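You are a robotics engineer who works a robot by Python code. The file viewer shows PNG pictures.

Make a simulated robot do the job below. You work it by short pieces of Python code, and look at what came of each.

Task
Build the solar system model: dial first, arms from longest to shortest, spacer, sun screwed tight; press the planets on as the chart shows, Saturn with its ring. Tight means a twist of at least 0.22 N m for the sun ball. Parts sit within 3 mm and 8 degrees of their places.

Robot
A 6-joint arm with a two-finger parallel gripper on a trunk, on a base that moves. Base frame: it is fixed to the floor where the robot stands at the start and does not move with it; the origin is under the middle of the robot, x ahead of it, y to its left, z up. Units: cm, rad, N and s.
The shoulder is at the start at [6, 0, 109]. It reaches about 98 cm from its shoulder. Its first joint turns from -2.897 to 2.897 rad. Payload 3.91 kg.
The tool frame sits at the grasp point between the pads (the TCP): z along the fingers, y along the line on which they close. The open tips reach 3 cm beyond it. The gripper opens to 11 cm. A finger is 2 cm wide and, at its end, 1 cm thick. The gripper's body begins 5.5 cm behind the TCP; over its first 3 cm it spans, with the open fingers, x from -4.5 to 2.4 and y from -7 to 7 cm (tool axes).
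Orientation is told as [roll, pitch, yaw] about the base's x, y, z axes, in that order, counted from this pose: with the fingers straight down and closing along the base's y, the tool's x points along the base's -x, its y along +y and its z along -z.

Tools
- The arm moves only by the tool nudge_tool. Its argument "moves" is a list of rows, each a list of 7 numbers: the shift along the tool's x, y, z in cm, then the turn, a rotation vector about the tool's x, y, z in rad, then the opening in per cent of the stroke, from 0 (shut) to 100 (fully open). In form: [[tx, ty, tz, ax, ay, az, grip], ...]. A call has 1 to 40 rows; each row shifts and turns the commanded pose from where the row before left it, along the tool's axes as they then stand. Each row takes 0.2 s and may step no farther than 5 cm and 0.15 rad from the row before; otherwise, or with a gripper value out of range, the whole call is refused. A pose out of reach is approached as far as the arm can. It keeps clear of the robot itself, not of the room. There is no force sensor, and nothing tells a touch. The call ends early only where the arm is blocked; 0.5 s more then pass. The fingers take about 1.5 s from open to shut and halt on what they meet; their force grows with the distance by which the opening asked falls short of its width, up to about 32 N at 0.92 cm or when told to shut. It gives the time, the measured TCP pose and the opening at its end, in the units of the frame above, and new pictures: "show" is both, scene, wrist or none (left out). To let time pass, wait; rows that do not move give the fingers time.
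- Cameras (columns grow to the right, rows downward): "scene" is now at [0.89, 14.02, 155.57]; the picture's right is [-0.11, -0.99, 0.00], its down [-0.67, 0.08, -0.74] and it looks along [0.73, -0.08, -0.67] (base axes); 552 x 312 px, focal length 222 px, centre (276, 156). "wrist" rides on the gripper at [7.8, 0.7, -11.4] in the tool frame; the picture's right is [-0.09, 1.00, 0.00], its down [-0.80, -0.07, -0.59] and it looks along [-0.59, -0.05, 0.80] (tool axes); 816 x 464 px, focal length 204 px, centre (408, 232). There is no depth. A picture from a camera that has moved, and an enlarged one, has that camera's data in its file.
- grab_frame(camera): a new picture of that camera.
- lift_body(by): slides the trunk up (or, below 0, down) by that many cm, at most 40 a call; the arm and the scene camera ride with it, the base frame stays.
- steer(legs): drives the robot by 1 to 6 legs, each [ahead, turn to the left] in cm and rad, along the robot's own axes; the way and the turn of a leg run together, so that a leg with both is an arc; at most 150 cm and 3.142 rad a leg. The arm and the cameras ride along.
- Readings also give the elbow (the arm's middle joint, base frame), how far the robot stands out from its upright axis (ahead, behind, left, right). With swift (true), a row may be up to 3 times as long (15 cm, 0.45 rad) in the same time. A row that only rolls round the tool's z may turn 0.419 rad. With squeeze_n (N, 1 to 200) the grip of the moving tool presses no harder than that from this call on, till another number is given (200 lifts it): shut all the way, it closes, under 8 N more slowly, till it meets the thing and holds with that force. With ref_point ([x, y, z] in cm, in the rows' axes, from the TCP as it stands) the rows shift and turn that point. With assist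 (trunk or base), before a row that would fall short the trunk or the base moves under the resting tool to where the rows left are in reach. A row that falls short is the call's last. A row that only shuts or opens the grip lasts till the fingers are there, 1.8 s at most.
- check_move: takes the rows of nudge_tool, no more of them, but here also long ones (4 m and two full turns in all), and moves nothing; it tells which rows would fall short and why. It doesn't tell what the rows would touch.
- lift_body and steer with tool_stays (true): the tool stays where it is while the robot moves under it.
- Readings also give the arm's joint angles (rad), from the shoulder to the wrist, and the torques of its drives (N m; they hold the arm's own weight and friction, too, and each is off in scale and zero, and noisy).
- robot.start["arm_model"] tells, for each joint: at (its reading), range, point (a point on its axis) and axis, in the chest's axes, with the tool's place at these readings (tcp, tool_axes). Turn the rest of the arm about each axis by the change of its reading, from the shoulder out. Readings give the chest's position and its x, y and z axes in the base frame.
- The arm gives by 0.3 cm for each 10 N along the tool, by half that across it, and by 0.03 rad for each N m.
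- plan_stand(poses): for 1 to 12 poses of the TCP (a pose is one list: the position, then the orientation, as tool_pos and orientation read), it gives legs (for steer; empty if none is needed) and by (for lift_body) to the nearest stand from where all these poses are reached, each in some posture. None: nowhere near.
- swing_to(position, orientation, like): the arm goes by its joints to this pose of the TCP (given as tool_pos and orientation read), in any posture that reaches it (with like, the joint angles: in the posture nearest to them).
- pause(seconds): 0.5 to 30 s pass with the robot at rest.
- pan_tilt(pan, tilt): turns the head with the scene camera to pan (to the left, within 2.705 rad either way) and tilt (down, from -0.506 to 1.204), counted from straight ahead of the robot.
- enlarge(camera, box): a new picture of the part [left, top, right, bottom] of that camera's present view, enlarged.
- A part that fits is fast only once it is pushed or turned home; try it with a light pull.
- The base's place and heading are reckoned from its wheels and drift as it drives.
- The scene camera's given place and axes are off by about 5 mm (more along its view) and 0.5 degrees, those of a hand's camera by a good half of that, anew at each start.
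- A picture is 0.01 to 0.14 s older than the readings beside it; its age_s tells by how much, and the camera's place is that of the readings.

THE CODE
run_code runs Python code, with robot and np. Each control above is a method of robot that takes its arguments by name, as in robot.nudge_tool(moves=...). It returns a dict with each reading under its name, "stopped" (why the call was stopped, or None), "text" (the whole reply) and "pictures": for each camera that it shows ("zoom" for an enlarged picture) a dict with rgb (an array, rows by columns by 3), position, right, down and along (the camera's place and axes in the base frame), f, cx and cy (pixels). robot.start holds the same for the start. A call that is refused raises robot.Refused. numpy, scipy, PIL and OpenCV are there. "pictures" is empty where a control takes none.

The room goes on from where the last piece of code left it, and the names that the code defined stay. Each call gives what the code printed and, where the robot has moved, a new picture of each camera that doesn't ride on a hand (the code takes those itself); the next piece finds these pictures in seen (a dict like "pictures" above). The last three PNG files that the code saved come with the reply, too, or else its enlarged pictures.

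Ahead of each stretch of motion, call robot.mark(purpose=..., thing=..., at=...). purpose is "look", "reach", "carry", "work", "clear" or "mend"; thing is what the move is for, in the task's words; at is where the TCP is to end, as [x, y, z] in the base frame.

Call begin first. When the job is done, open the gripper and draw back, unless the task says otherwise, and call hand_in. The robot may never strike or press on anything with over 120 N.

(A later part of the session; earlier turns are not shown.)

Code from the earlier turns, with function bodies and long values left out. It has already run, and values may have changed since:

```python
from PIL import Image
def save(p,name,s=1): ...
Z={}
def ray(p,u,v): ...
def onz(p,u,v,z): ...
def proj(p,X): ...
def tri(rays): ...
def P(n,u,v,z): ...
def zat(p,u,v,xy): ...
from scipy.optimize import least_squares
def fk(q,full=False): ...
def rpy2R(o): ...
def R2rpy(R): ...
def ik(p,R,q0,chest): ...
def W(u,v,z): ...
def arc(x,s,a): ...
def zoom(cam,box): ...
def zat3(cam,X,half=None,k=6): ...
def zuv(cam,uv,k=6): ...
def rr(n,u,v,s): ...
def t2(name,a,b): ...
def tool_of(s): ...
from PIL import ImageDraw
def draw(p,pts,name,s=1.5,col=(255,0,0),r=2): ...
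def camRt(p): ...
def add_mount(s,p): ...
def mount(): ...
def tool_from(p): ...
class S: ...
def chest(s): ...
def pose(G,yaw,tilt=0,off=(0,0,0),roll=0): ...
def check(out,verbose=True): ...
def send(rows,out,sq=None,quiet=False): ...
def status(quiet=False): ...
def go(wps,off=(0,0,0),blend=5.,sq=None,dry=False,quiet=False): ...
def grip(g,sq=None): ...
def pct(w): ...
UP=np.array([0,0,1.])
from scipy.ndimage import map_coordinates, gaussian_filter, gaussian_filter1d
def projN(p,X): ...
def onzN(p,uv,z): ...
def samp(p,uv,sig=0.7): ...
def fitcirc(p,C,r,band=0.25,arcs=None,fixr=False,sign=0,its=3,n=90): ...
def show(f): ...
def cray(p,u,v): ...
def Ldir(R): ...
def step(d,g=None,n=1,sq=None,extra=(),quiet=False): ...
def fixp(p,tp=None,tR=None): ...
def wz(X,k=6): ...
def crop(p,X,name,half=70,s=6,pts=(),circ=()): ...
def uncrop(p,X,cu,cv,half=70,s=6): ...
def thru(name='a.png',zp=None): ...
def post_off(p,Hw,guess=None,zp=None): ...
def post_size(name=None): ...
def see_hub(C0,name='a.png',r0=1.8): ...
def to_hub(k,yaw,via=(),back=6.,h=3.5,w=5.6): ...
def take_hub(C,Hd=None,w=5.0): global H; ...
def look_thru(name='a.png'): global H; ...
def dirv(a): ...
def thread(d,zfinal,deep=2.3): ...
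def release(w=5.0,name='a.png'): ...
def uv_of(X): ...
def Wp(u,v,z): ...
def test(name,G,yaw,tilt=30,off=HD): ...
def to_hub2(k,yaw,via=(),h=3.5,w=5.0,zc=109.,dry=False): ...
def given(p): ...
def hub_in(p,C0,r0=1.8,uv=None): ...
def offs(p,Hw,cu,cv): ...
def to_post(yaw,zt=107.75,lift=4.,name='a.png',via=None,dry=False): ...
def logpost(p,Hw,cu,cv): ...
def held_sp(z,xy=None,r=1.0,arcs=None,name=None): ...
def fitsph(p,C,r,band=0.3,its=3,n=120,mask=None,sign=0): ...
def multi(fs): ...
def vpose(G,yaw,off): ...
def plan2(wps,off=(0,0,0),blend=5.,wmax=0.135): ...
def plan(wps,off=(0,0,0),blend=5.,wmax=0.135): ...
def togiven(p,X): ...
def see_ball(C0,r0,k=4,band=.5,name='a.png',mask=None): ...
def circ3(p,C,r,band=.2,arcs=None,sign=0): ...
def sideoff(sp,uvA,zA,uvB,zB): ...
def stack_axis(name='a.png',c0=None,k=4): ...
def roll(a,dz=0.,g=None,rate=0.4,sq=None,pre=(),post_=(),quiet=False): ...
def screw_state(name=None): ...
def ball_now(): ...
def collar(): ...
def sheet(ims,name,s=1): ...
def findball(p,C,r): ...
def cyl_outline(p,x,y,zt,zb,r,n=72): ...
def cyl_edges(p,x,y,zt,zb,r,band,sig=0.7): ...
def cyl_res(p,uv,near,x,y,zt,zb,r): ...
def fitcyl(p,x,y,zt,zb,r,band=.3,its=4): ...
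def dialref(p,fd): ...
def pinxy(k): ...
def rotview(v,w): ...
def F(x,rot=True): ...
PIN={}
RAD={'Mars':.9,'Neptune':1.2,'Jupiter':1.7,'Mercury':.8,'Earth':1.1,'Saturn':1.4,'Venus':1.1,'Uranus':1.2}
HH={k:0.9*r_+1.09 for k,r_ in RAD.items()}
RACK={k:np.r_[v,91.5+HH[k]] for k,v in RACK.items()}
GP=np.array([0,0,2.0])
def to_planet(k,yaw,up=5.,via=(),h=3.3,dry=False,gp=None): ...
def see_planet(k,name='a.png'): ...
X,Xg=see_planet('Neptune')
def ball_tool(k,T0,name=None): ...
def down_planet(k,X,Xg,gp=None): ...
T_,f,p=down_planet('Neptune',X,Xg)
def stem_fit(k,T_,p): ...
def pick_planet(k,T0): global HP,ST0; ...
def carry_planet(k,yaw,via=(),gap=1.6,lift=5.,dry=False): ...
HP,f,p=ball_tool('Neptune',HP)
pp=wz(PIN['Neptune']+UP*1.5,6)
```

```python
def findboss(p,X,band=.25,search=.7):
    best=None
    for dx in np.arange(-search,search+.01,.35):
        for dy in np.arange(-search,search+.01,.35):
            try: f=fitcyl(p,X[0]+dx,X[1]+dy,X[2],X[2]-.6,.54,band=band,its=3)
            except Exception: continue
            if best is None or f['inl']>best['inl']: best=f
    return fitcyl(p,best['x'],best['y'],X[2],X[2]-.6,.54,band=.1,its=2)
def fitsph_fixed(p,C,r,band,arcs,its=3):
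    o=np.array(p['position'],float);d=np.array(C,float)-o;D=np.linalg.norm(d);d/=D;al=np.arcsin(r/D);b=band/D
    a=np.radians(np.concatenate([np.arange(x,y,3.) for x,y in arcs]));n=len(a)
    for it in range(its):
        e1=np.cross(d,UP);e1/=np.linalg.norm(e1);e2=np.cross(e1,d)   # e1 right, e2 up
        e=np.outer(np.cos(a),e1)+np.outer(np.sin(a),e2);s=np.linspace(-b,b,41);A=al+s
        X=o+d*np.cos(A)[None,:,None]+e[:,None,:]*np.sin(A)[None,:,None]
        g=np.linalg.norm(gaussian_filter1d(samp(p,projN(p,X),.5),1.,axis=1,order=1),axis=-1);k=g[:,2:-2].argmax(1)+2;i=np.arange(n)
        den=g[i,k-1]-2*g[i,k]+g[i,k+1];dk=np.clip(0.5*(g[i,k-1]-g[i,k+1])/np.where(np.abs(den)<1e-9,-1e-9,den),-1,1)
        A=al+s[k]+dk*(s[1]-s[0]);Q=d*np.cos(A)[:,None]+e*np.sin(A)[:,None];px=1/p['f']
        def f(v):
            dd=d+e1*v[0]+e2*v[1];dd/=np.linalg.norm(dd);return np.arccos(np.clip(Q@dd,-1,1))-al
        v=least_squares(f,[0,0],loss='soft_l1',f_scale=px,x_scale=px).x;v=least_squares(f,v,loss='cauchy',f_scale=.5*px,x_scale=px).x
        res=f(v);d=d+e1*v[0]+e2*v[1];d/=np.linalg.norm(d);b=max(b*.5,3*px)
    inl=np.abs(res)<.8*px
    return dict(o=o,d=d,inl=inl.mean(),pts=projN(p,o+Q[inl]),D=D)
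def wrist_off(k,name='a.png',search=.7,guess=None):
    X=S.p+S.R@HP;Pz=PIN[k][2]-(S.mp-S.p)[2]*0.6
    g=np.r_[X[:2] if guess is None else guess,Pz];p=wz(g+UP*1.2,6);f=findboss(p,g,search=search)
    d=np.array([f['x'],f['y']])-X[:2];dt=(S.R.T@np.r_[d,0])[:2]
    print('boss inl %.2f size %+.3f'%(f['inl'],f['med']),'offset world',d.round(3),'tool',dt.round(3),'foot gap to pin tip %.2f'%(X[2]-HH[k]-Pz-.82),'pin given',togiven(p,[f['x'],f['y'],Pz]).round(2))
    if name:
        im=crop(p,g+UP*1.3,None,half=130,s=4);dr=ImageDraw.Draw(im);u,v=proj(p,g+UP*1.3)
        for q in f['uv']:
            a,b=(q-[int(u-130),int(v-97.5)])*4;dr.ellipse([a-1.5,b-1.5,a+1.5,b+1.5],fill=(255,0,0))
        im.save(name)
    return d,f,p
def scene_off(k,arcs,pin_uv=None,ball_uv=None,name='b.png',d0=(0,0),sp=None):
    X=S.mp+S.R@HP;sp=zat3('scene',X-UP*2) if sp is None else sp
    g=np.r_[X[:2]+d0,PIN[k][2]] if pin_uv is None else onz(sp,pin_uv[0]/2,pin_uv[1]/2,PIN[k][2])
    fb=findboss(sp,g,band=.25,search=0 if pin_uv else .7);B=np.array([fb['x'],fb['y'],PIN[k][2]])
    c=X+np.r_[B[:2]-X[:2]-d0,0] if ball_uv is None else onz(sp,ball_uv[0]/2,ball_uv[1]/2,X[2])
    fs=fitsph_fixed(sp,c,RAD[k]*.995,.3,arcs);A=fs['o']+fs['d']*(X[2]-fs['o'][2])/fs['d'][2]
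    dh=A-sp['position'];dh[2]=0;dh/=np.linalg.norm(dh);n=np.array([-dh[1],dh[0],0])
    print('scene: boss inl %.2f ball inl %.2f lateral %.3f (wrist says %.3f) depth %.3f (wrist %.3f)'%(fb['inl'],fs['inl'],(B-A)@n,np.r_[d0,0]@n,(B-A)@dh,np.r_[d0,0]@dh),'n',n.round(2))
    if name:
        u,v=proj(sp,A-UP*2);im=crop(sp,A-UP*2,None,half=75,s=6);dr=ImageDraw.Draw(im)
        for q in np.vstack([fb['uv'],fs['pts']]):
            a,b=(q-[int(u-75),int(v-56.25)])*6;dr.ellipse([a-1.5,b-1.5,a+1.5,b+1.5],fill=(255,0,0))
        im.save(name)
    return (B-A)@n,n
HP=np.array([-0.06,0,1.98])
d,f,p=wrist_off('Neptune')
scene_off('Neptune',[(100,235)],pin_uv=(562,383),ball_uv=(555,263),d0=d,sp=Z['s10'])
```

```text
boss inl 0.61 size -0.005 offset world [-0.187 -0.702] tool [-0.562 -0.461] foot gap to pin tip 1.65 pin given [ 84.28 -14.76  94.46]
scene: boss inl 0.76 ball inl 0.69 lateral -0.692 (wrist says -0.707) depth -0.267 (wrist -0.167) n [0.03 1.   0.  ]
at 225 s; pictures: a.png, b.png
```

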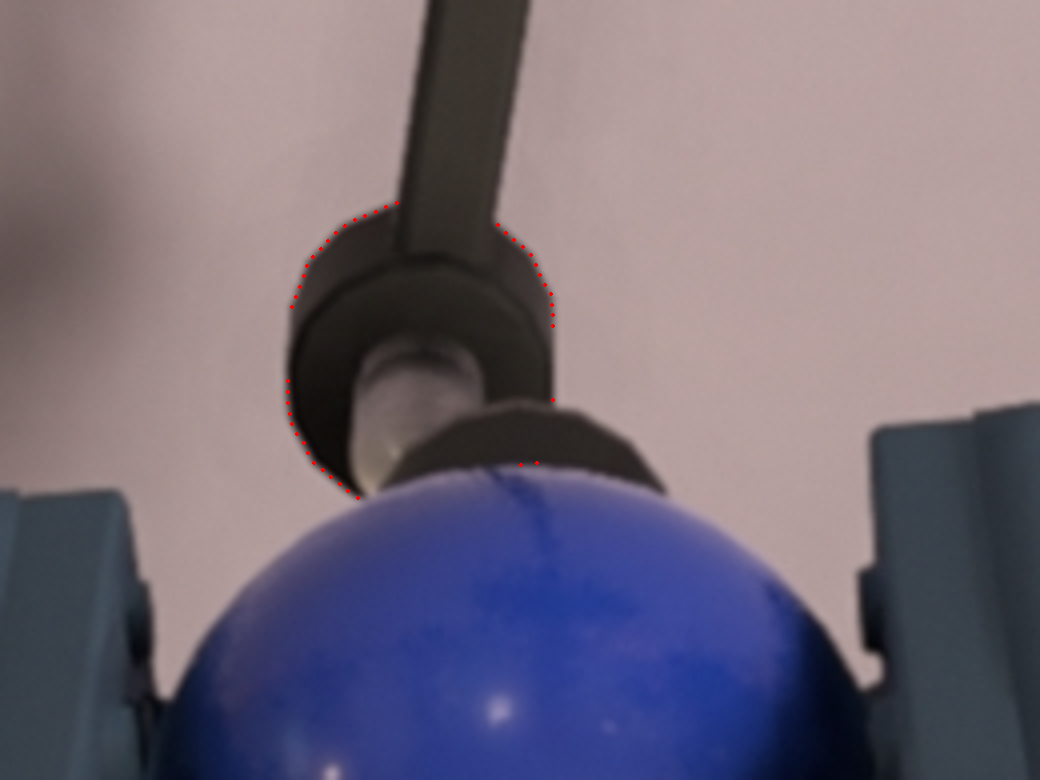

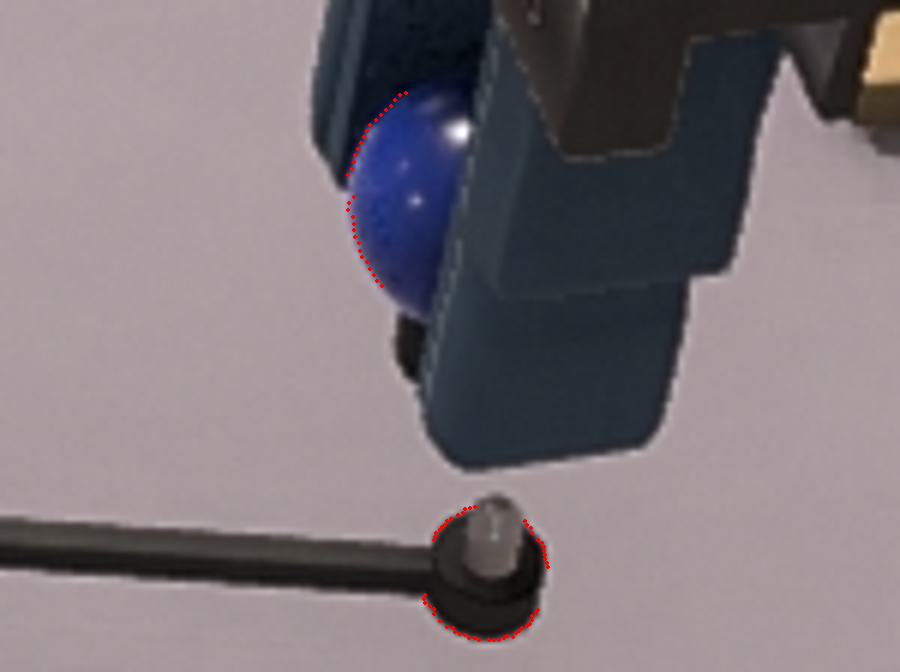

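```python
EM=np.array([-0.03,0.1,-0.05])
def close_in(k,d,gap=0.3):
    e=S.mp-S.p;X=S.p+S.R@HP
    tg=np.r_[X[:2]+d+0.35*(e-EM)[:2],PIN[k][2]+0.82+gap+HH[k]]
    r=go([(tg+0.6*UP-S.R@HP,S.R,0,.7,.25),(tg-S.R@HP,S.R,0,.4)],HP,quiet=False)
    return wrist_off(k,search=0)
d,f,p=close_in('Neptune',d)
Z['s10']=zat3('scene',PIN['Neptune']+UP*2);crop(Z['s10'],PIN['Neptune']+UP*1.5,'b.png',half=75,s=6)
```

```text
rows 5 ik err 0.00 limit margin 0.38 min j6 0.68 max dq 0.01 end q [0.14 0.27 0.   2.19 0.   0.68 1.37]
t 226.5 tcp [ 84.42 -14.85  99.94] err [0.033 0.068 0.206] [-0.0004 -0.0033 -0.0006] w 2.23 tq [-0.08, -13.75, -0.31, -6.46, -0.02, -0.04, 0.01]
boss inl 0.69 size -0.008 offset world [-0.085  0.104] tool [ 0.13  -0.034] foot gap to pin tip 0.42 pin given [ 84.36 -14.78  94.55]
at 227 s; pictures: scene, a.png, b.png
```

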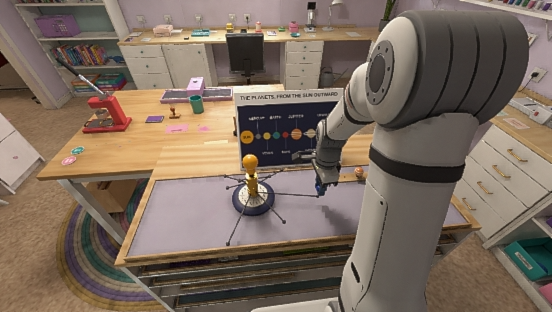

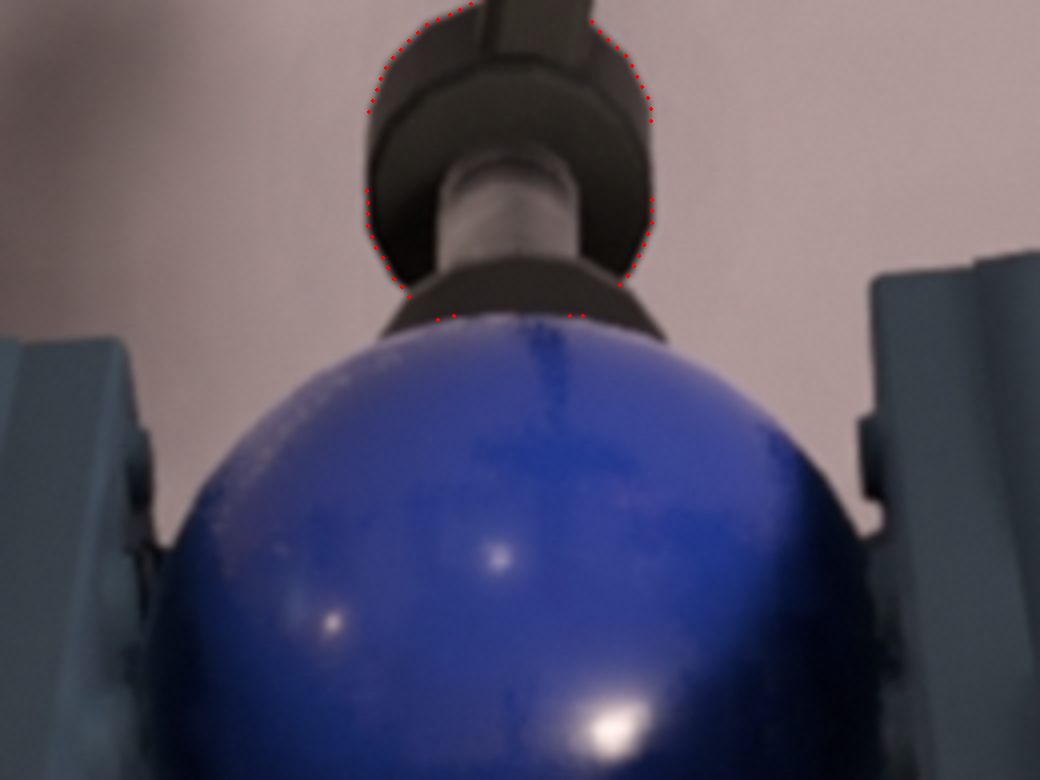

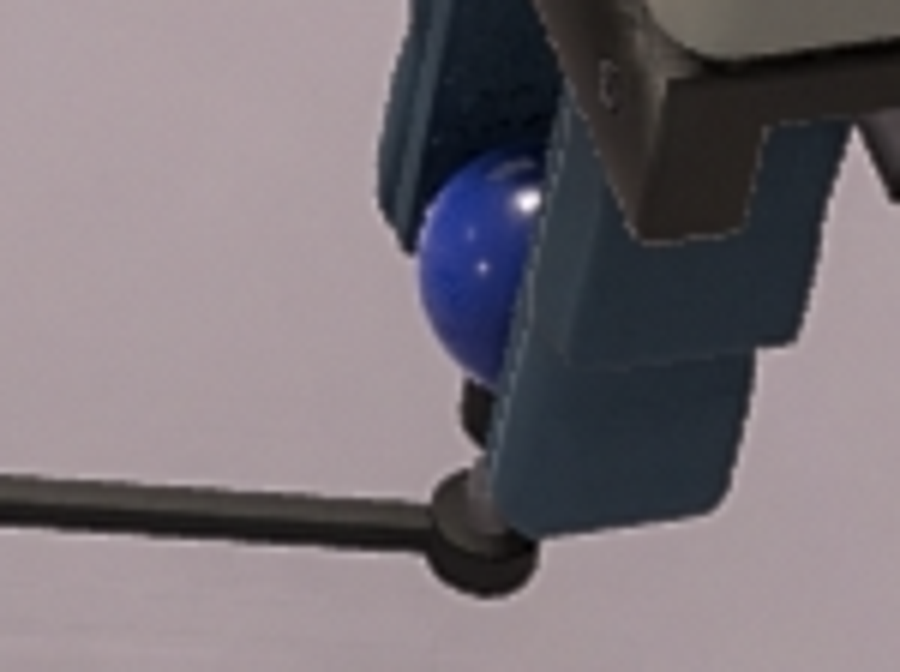

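```python
lat,n=scene_off('Neptune',[(110,240)],pin_uv=None,d0=d,sp=Z['s10'])
def fuse(d,lat,n,w=.6):
    # the scene's sideways measure mends the wrist's depth direction
    x=S.R[:2,0];c=n[:2]@x
    return d+x*w*(lat-d@n[:2])/c if abs(c)>.4 else d
dd=fuse(d,lat,n);print(dd)
```

```text
scene: boss inl 0.61 ball inl 0.77 lateral 0.097 (wrist says 0.100) depth -0.119 (wrist -0.090) n [0.04 1.   0.  ]
[-0.08424841  0.1022931 ]
at 227 s; pictures: b.png
```

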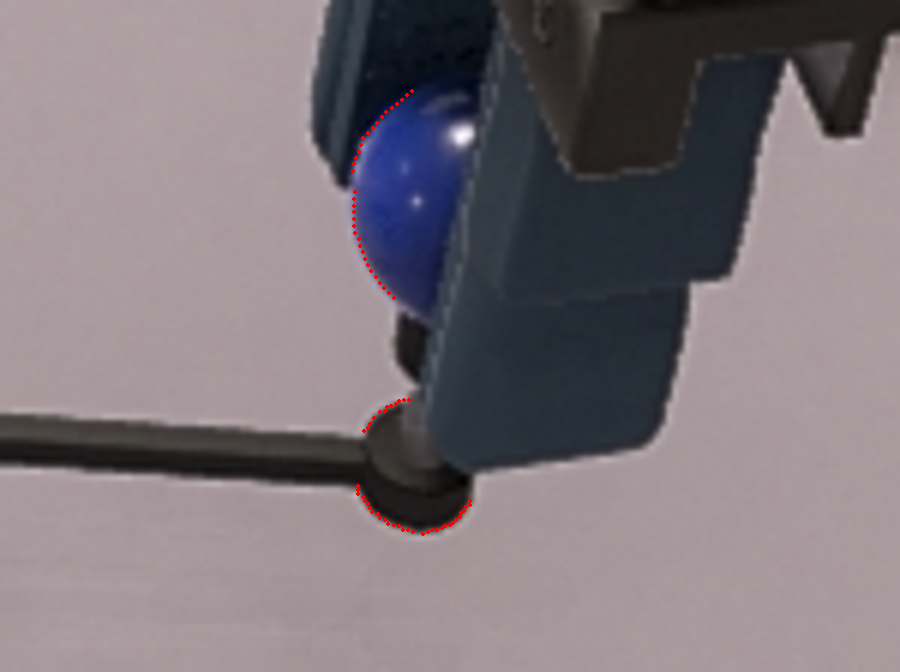

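```python
def seat(k,name='a.png'):
    X=S.p+S.R@HP;Pz=min(PIN[k][2]-(S.mp-S.p)[2],X[2]-HH[k]);g=np.r_[X[:2],Pz];p=wz(g+UP*1.2,6)
    T_,fb,_=ball_tool(k,HP);Xb=fb['o']+fb['d']*(X[2]-fb['o'][2])/fb['d'][2]
    f=findboss(p,g,search=0,band=.2);B=np.array([f['x'],f['y'],Pz]);o=p['position'];dv=B-o
    t=((Xb-o)@S.R[:,0])/(dv@S.R[:,0]);B2=o+dv*t
    so,_=stem_fit(k,S.R.T@(Xb-S.p),p)
    gap=X[2]-HH[k]-B2[2]
    print('SEAT gap foot-boss %.2f'%gap,'side %.2f'%((B2-Xb)@S.R[:,1]),'boss inl %.2f'%f['inl'],'ball shift',(S.R.T@(Xb-X)).round(2))
    if name:
        im=crop(p,g+UP*1.0,None,half=130,s=4);dr=ImageDraw.Draw(im);u,v=proj(p,g+UP*1.0)
        for q in f['uv']:
            a,b=(q-[int(u-130),int(v-97.5)])*4;dr.ellipse([a-1.5,b-1.5,a+1.5,b+1.5],fill=(255,0,0))
        im.save(name)
    return gap
def sview(k,name='b.png'):
    sp=zat3('scene',PIN[k]+UP*1.5);crop(sp,PIN[k]+UP*1.2,name,half=75,s=6);return sp
PIN['Neptune'][:2]=[84.32,-14.77]
robot.mark(purpose='work',thing='Neptune',at=(PIN['Neptune']+UP*(HH['Neptune']+2)).tolist())
sview('Neptune','c.png')
p0=S.p+np.r_[dd*0.65,-0.1]
r=go([(p0,S.R,0,.3,.02),(p0-0.7*UP,S.R,0,.3)])
seat('Neptune');sview('Neptune')
```

```text
rows 5 ik err 0.00 limit margin 0.37 min j6 0.66 max dq 0.01 end q [0.14 0.28 0.   2.2  0.   0.66 1.37]
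t 227.8 tcp [ 84.24 -14.69  99.02] err [-0.087  0.159  0.09 ] [-0.0001 -0.0014 -0.0022] w 2.23 tq [0.49, -13.79, -0.31, -6.24, -0.16, -0.02, -0.03]
Neptune inl 0.75 in tool by size [-0.091 -0.005  2.037] by rack height 
stem foot off the ball axis [-0.016  0.004] inl 1.00
SEAT gap foot-boss 0.53 side 0.01 boss inl 0.46 ball shift [ 0. -0.  0.]
at 228 s; pictures: scene, c.png, a.png, b.png
```

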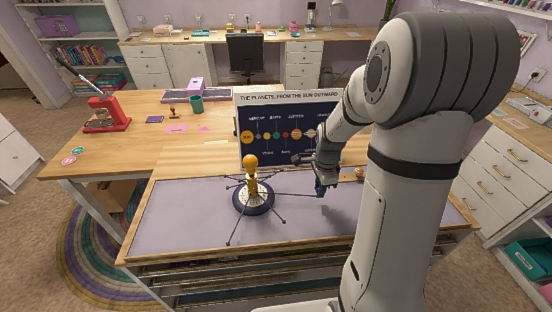

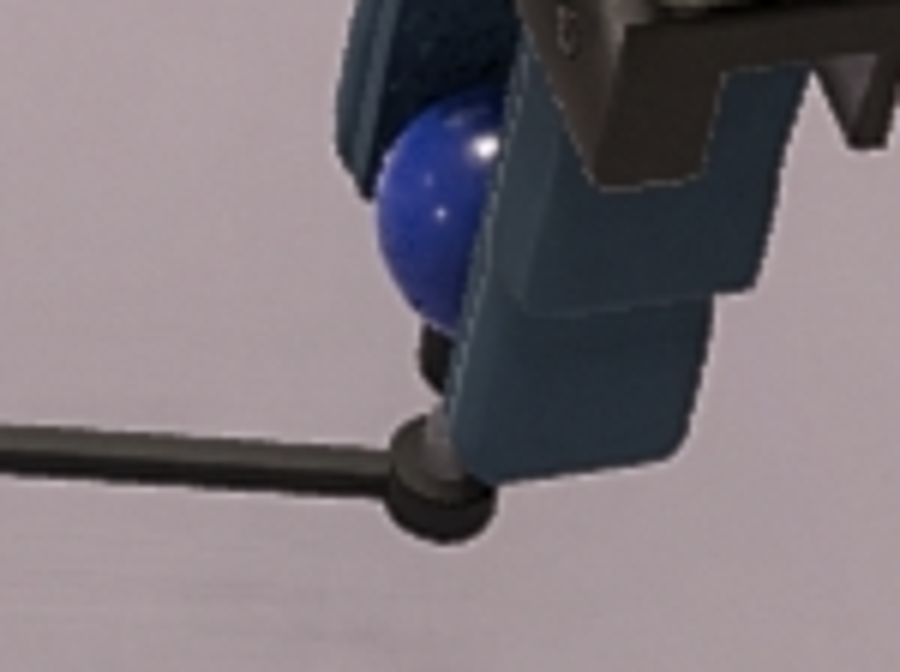

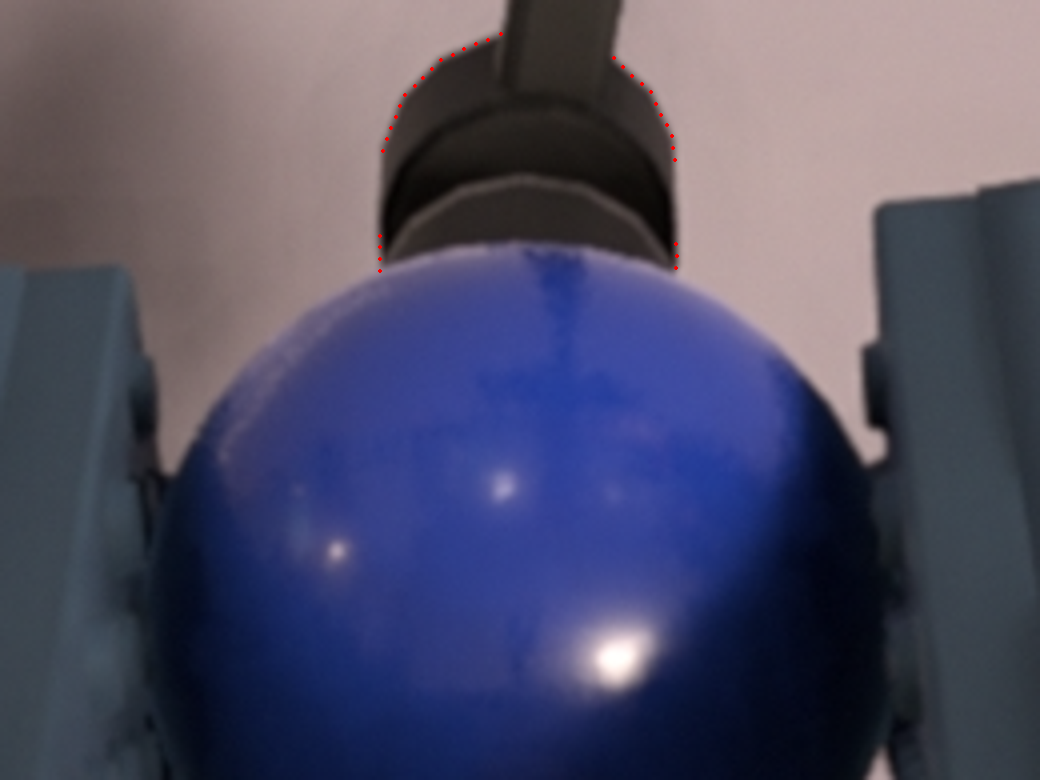

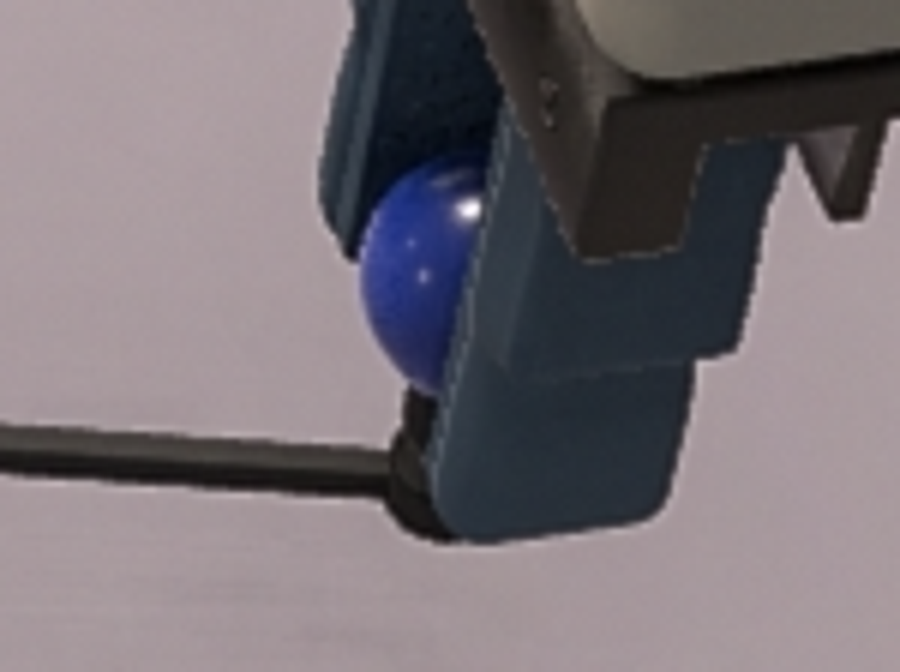

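```python
r=step([0,0,-0.5],n=3)
seat('Neptune');sview('Neptune')
```

```text
t 228.7 tcp [ 84.37 -14.79  98.69] err [0.041 0.061 0.264] [ 0.0008 -0.0018 -0.0016] w 2.23 tq [0.55, -13.9, -0.3, -5.87, -0.13, -0.04, 0.02]
Neptune inl 0.73 in tool by size [-0.069 -0.006  2.006] by rack height 
stem foot off the ball axis [-0.007  0.007] inl 1.00
SEAT gap foot-boss 0.15 side 0.00 boss inl 0.36 ball shift [ 0.01 -0.    0.  ]
at 229 s; pictures: scene, a.png, b.png
```

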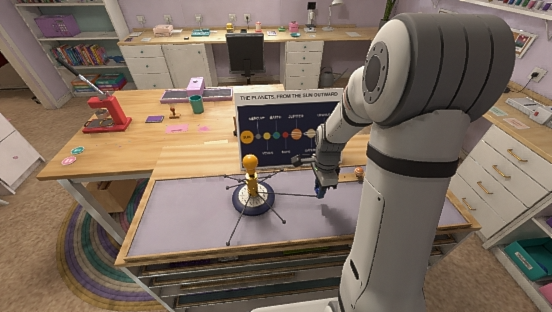

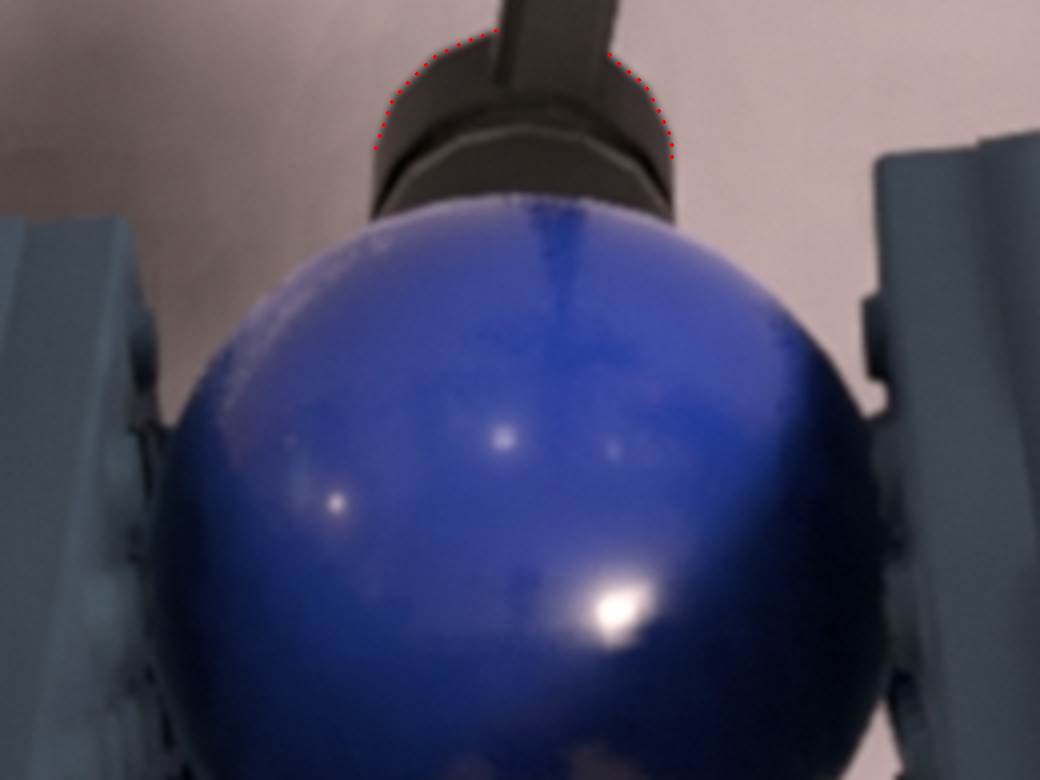

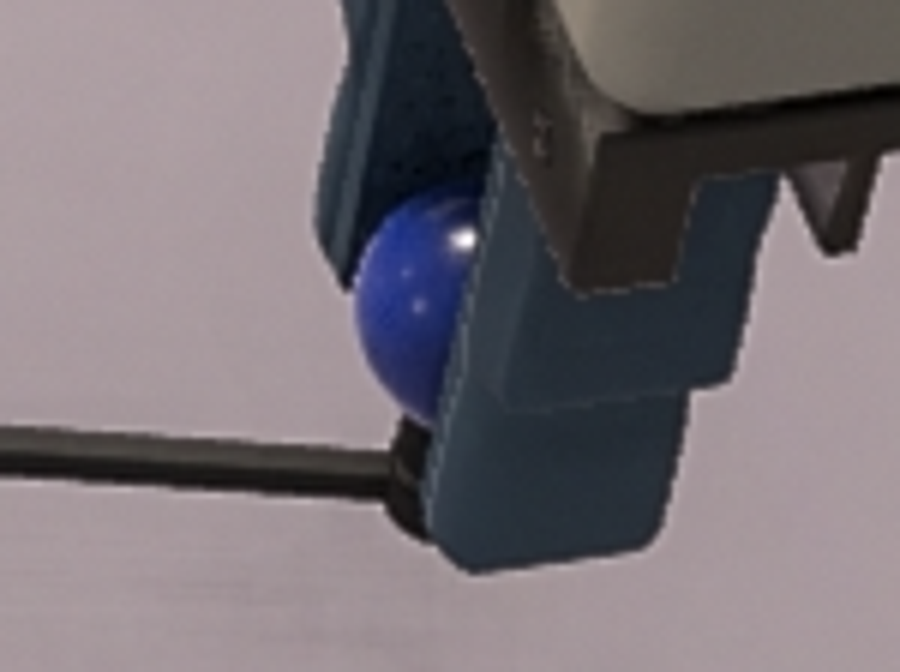

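```python
r=step([0,0,-0.25],n=2)
seat('Neptune');sview('Neptune')
```

```text
t 229.2 tcp [ 84.23 -14.7   98.46] err [-0.099  0.15   0.284] [-0.0008 -0.0016 -0.0028] w 2.23 tq [0.38, -12.66, -0.33, -5.29, 0.01, -0.1, -0.1]
Neptune inl 0.71 in tool by size [-0.064 -0.007  1.997] by rack height 
stem foot off the ball axis [-0.005  0.008] inl 1.00
SEAT gap foot-boss -0.03 side 0.01 boss inl 0.36 ball shift [ 0.01 -0.01  0.  ]
at 229 s; pictures: scene, a.png, b.png
```

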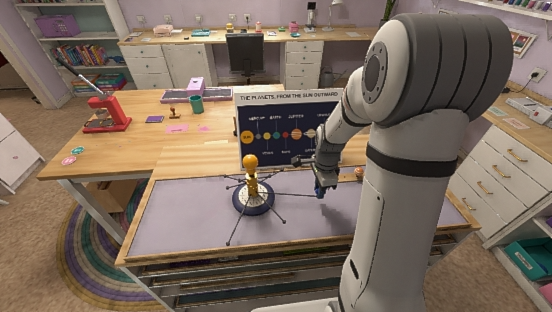

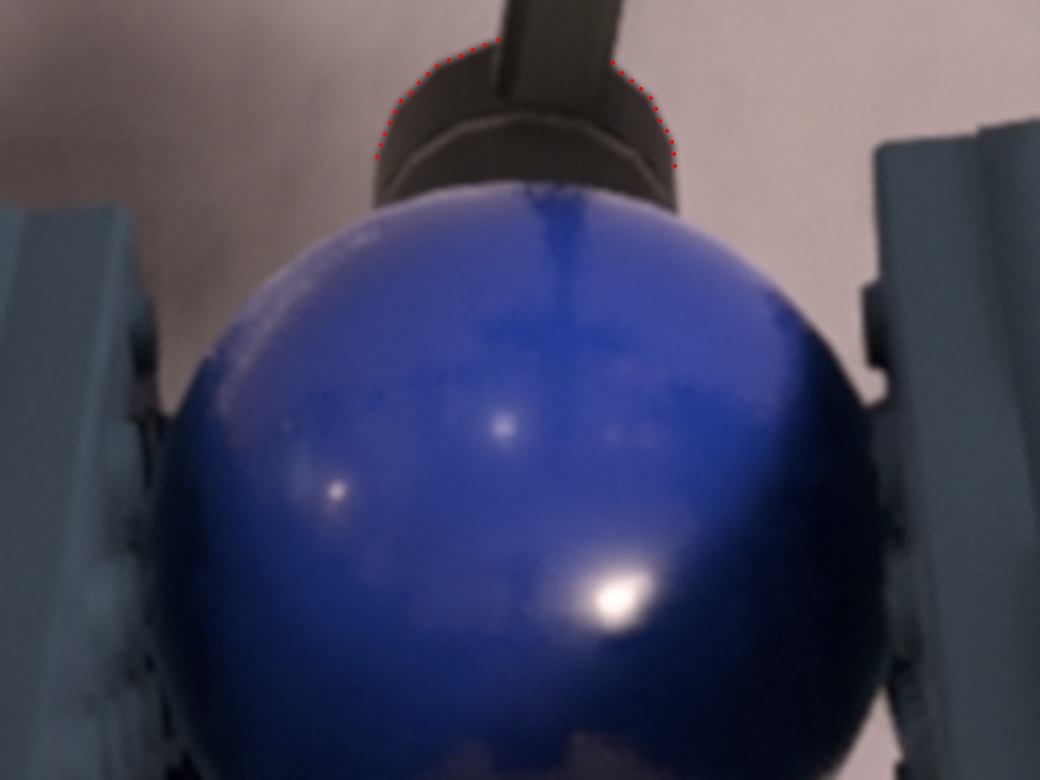

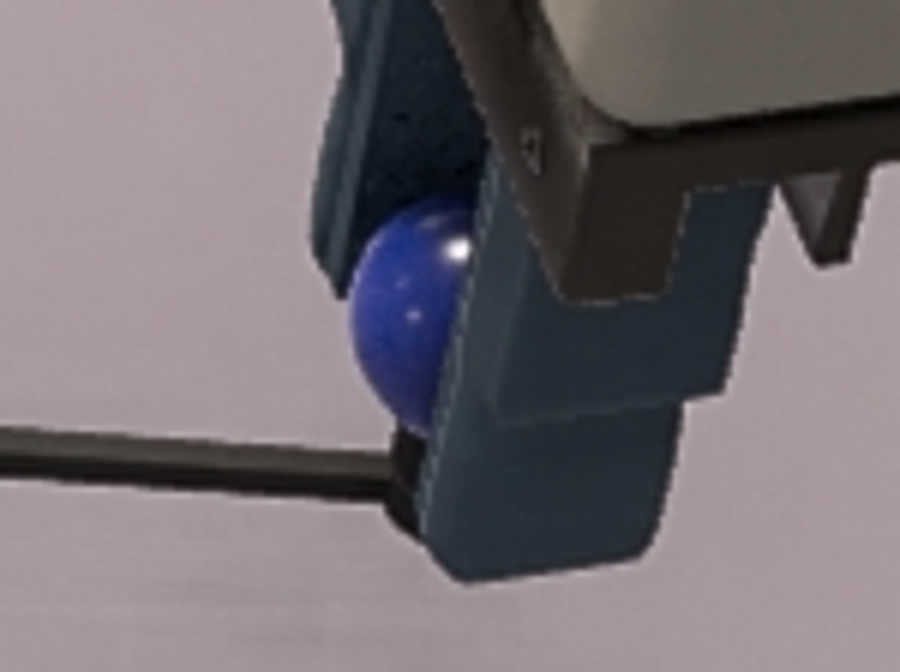

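```python
def pull(k,dz=0.55):
    global HP
    X0=S.mp+S.R@HP
    rows=[[0,0,0,0,0,0,0.],[0,0,0,0,0,0,0.]]+[[*map(float,S.R.T@(UP*dz/3)),0,0,0,0.]]*3
    send(rows,[(S.p+UP*dz,S.R)],sq=1)
    old=HP.copy();best=None
    for s_ in (0,.2,.4,.6):
        X=S.p+S.R@(old+[0,0,s_]);p=wz(S.p+S.R@old,6) if s_==0 else p
        f=fitsph(p,X,RAD[k],.12)
        if best is None or f['inl']>best['inl']: best=f
    f=best;o=f['o'];dt=S.R.T@f['d'];ot=S.R.T@(o-S.p);Tn=ot+dt*(old[0]-ot[0])/dt[0]
    print('PULL: ball slid %.2f in the pads'%(Tn[2]-old[2]),'inl %.2f'%f['inl'],'ball z now %.2f before %.2f'%((S.mp+S.R@Tn)[2],X0[2]))
    HP=Tn;return seat(k)
g=pull('Neptune');sview('Neptune')
```

```text
t 230.7 tcp [ 84.38 -14.82  98.82] err [0.049 0.034 0.086] [-0.0011 -0.0012 -0.0037] w 2.32 tq [0.4, -14.82, -0.26, -6.21, -0.01, 0.14, -0.06]
PULL: ball slid 0.00 in the pads inl 0.76 ball z now 96.84 before 96.48
Neptune inl 0.76 in tool by size [-0.104 -0.003  2.056] by rack height 
stem foot off the ball axis [-0.017 -0.001] inl 1.00
SEAT gap foot-boss 0.27 side -0.03 boss inl 0.39 ball shift [ 0. -0.  0.]
at 231 s; pictures: scene, a.png, b.png
```

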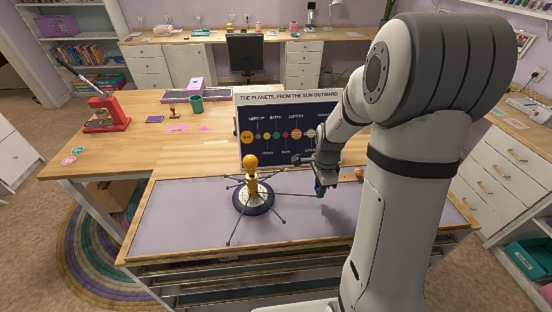

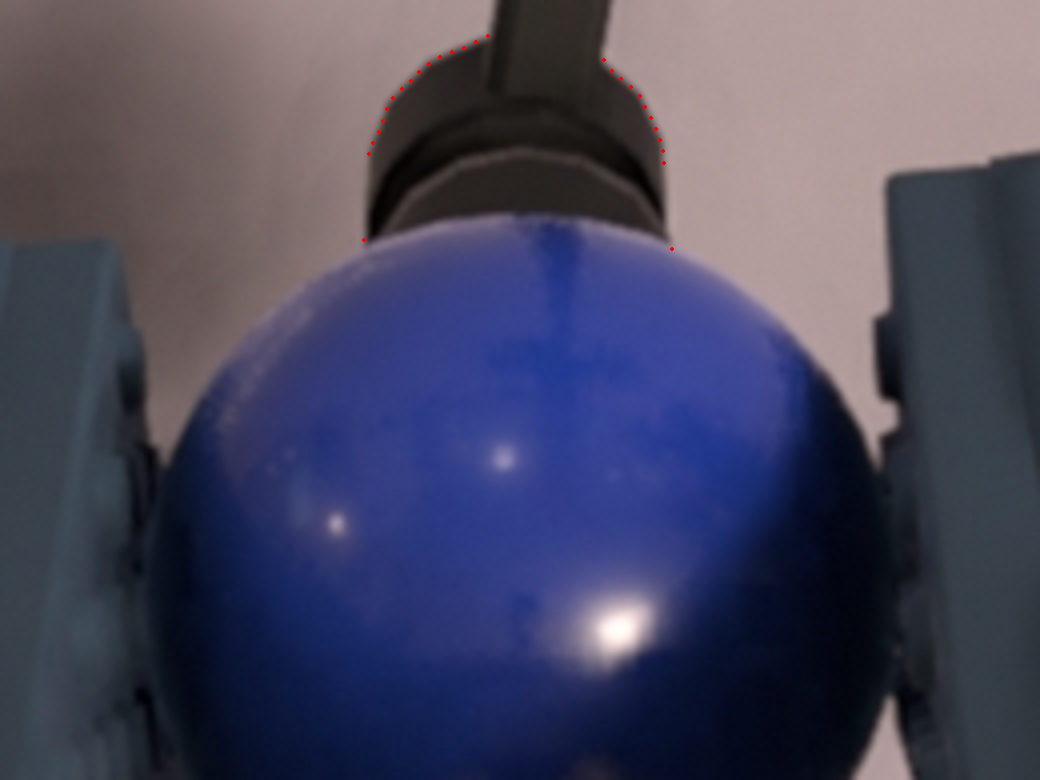

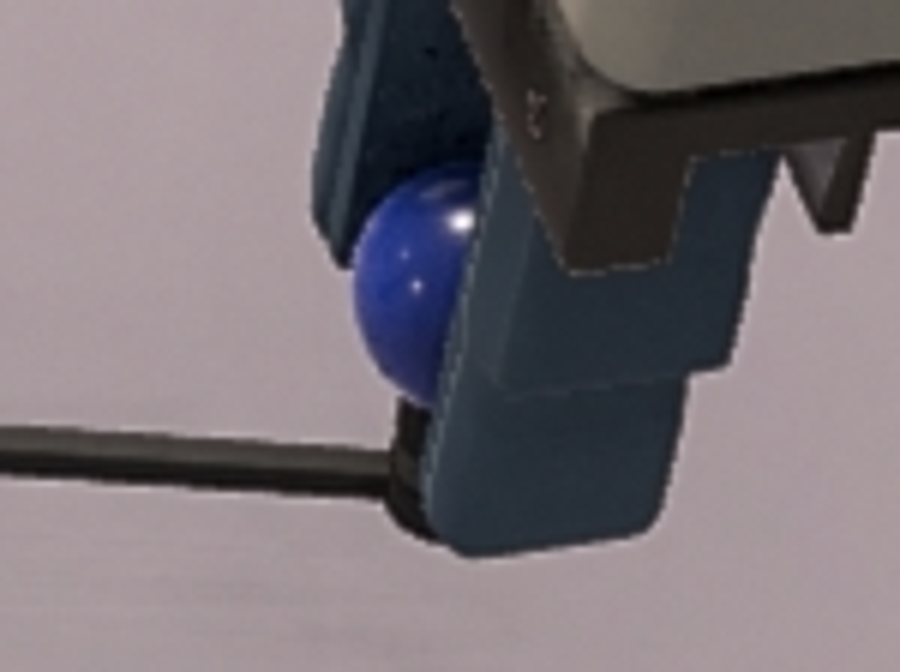

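```python
robot.mark(purpose='mend',thing='Neptune',at=(S.p-0.7*UP).tolist())
HP=np.array([-0.06,0,1.98])
rows=[[0,0,0,0,0,0,0.]]+[[*map(float,S.R.T@(UP*0.3)),0,0,0,0.]]*3
send(rows,[(S.p+UP*0.9,S.R)],sq=25)
d,f,p=wrist_off('Neptune',search=0,name='c.png')
p0=S.p+np.r_[d*0.5,-0.1]
r=go([(p0,S.R,0,.3,.02),(p0-1.0*UP,S.R,0,.3)])
g=seat('Neptune');sview('Neptune')
```

```text
t 231.8 tcp [ 84.44 -14.81  99.82] err [0.112 0.04  0.186] [-0.0008 -0.0021 -0.0031] w 2.23 tq [0.65, -14.63, -0.24, -6.65, -0.03, 0.09, -0.1]
boss inl 0.64 size -0.009 offset world [-0.153  0.072] tool [ 0.129 -0.109] foot gap to pin tip 0.31 pin given [ 84.31 -14.78  94.54]
rows 6 ik err 0.00 limit margin 0.36 min j6 0.65 max dq 0.01 end q [0.14 0.29 0.   2.2  0.   0.65 1.38]
t 233.2 tcp [ 84.17 -14.73  98.67] err [-0.083  0.084  0.138] [-0.0017 -0.0042 -0.0026] w 2.23 tq [-0.68, -13.16, -0.2, -4.46, 0.38, 0.43, -0.06]
Neptune inl 0.73 in tool by size [-0.07  -0.004  2.009] by rack height 
stem foot off the ball axis [-0.022  0.004] inl 1.00
SEAT gap foot-boss -0.02 side 0.05 boss inl 0.38 ball shift [ 0.01 -0.    0.  ]
at 233 s; pictures: scene, c.png, a.png, b.png
```

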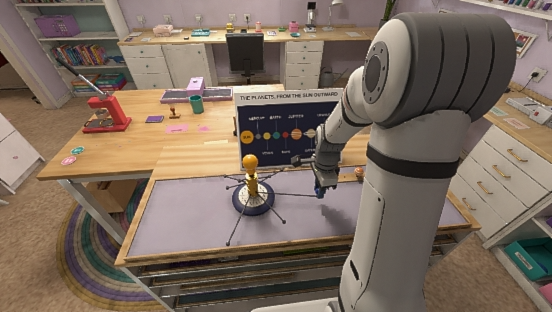

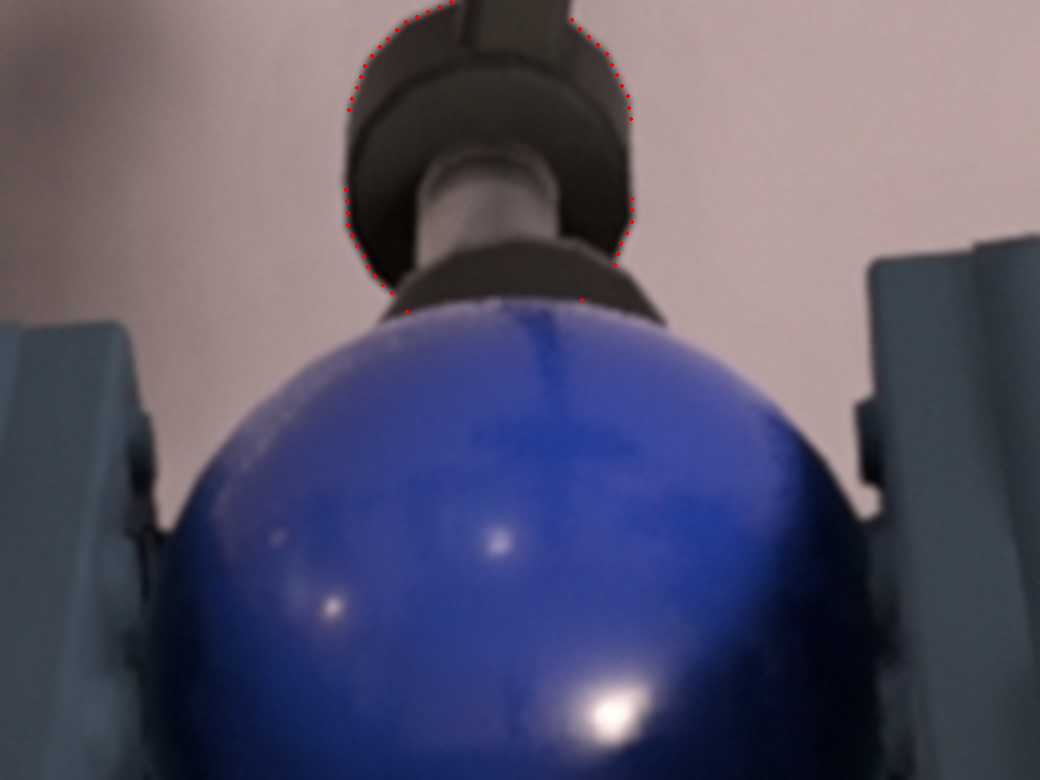

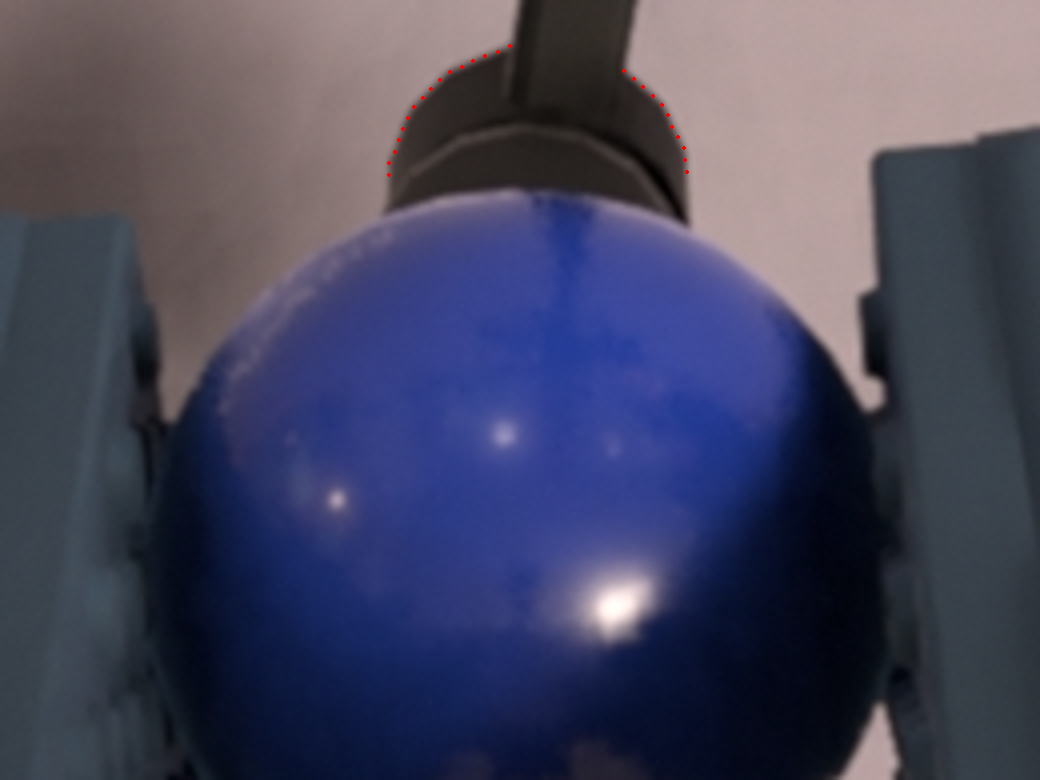

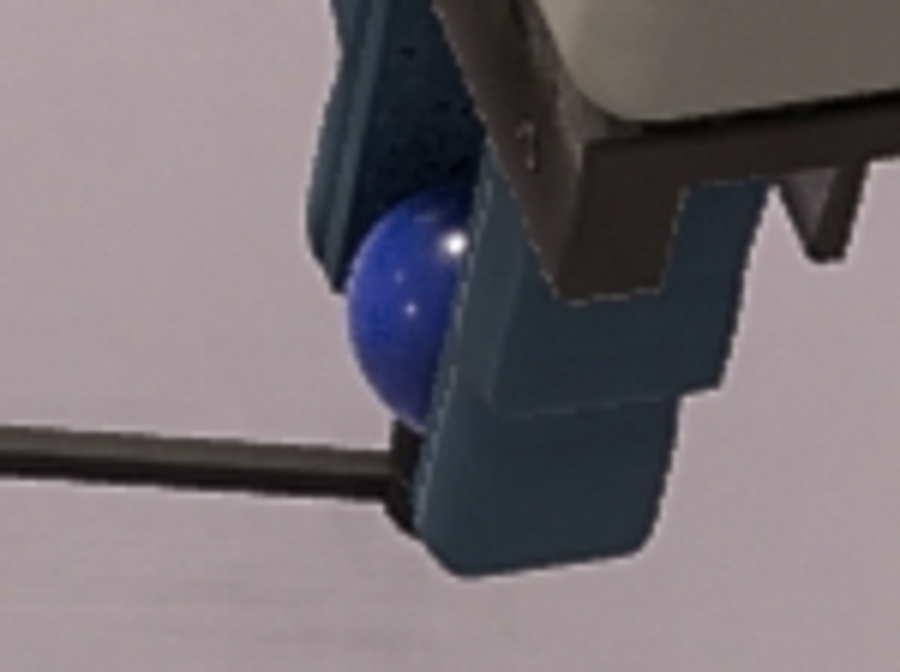

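```python
import inspect
for l in S.log[-10:]: print(l['t'],np.round(l['cp'],2),l['tp'],l['w'],l['tq'])
seat('Neptune');sview('Neptune')
p=robot.grab_frame(camera='scene')['pictures']['scene'];Image.fromarray(p['rgb']).resize((1104,624),Image.LANCZOS).save('c.png')
```

```text
222.0 [ 98.12 -23.85  95.52] [97.93, -23.84, 95.55] 3.34 [0.59, -20.79, -0.42, -6.57, 0.01, 0.01, -0.04]
223.0 [ 98.12 -23.85  95.52] [97.97, -23.83, 95.58] 2.23 [0.29, -20.18, -0.18, -6.85, -0.01, 0.04, 0.0]
225.4 [ 84.63 -14.27 101.09] [84.44, -14.16, 100.96] 2.23 [0.44, -14.5, -0.65, -6.58, -0.06, 0.08, -0.04]
226.5 [ 84.38 -14.92  99.73] [84.45, -14.83, 99.76] 2.23 [-0.08, -13.75, -0.31, -6.46, -0.02, -0.04, 0.01]
227.8 [ 84.33 -14.85  98.93] [84.19, -14.77, 99.11] 2.23 [0.49, -13.79, -0.31, -6.24, -0.16, -0.02, -0.03]
228.7 [ 84.33 -14.85  98.43] [84.25, -14.77, 98.62] 2.23 [0.55, -13.9, -0.3, -5.87, -0.13, -0.04, 0.02]
229.2 [ 84.33 -14.85  98.18] [84.34, -14.73, 98.38] 2.23 [0.38, -12.66, -0.33, -5.29, 0.01, -0.1, -0.1]
230.7 [ 84.33 -14.85  98.73] [84.35, -14.73, 98.82] 2.32 [0.4, -14.82, -0.26, -6.21, -0.01, 0.14, -0.06]
231.8 [ 84.33 -14.85  99.63] [84.34, -14.77, 99.89] 2.23 [0.65, -14.63, -0.24, -6.65, -0.03, 0.09, -0.1]
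233.2 [ 84.25 -14.81  98.53] [84.21, -14.79, 98.54] 2.23 [-0.68, -13.16, -0.2, -4.46, 0.38, 0.43, -0.06]
Neptune inl 0.74 in tool by size [-0.071 -0.003  2.011] by rack height 
stem foot off the ball axis [-0.023  0.002] inl 1.00
SEAT gap foot-boss -0.02 side 0.05 boss inl 0.38 ball shift [ 0.01 -0.    0.  ]
at 233 s; pictures: a.png, b.png, c.png
```

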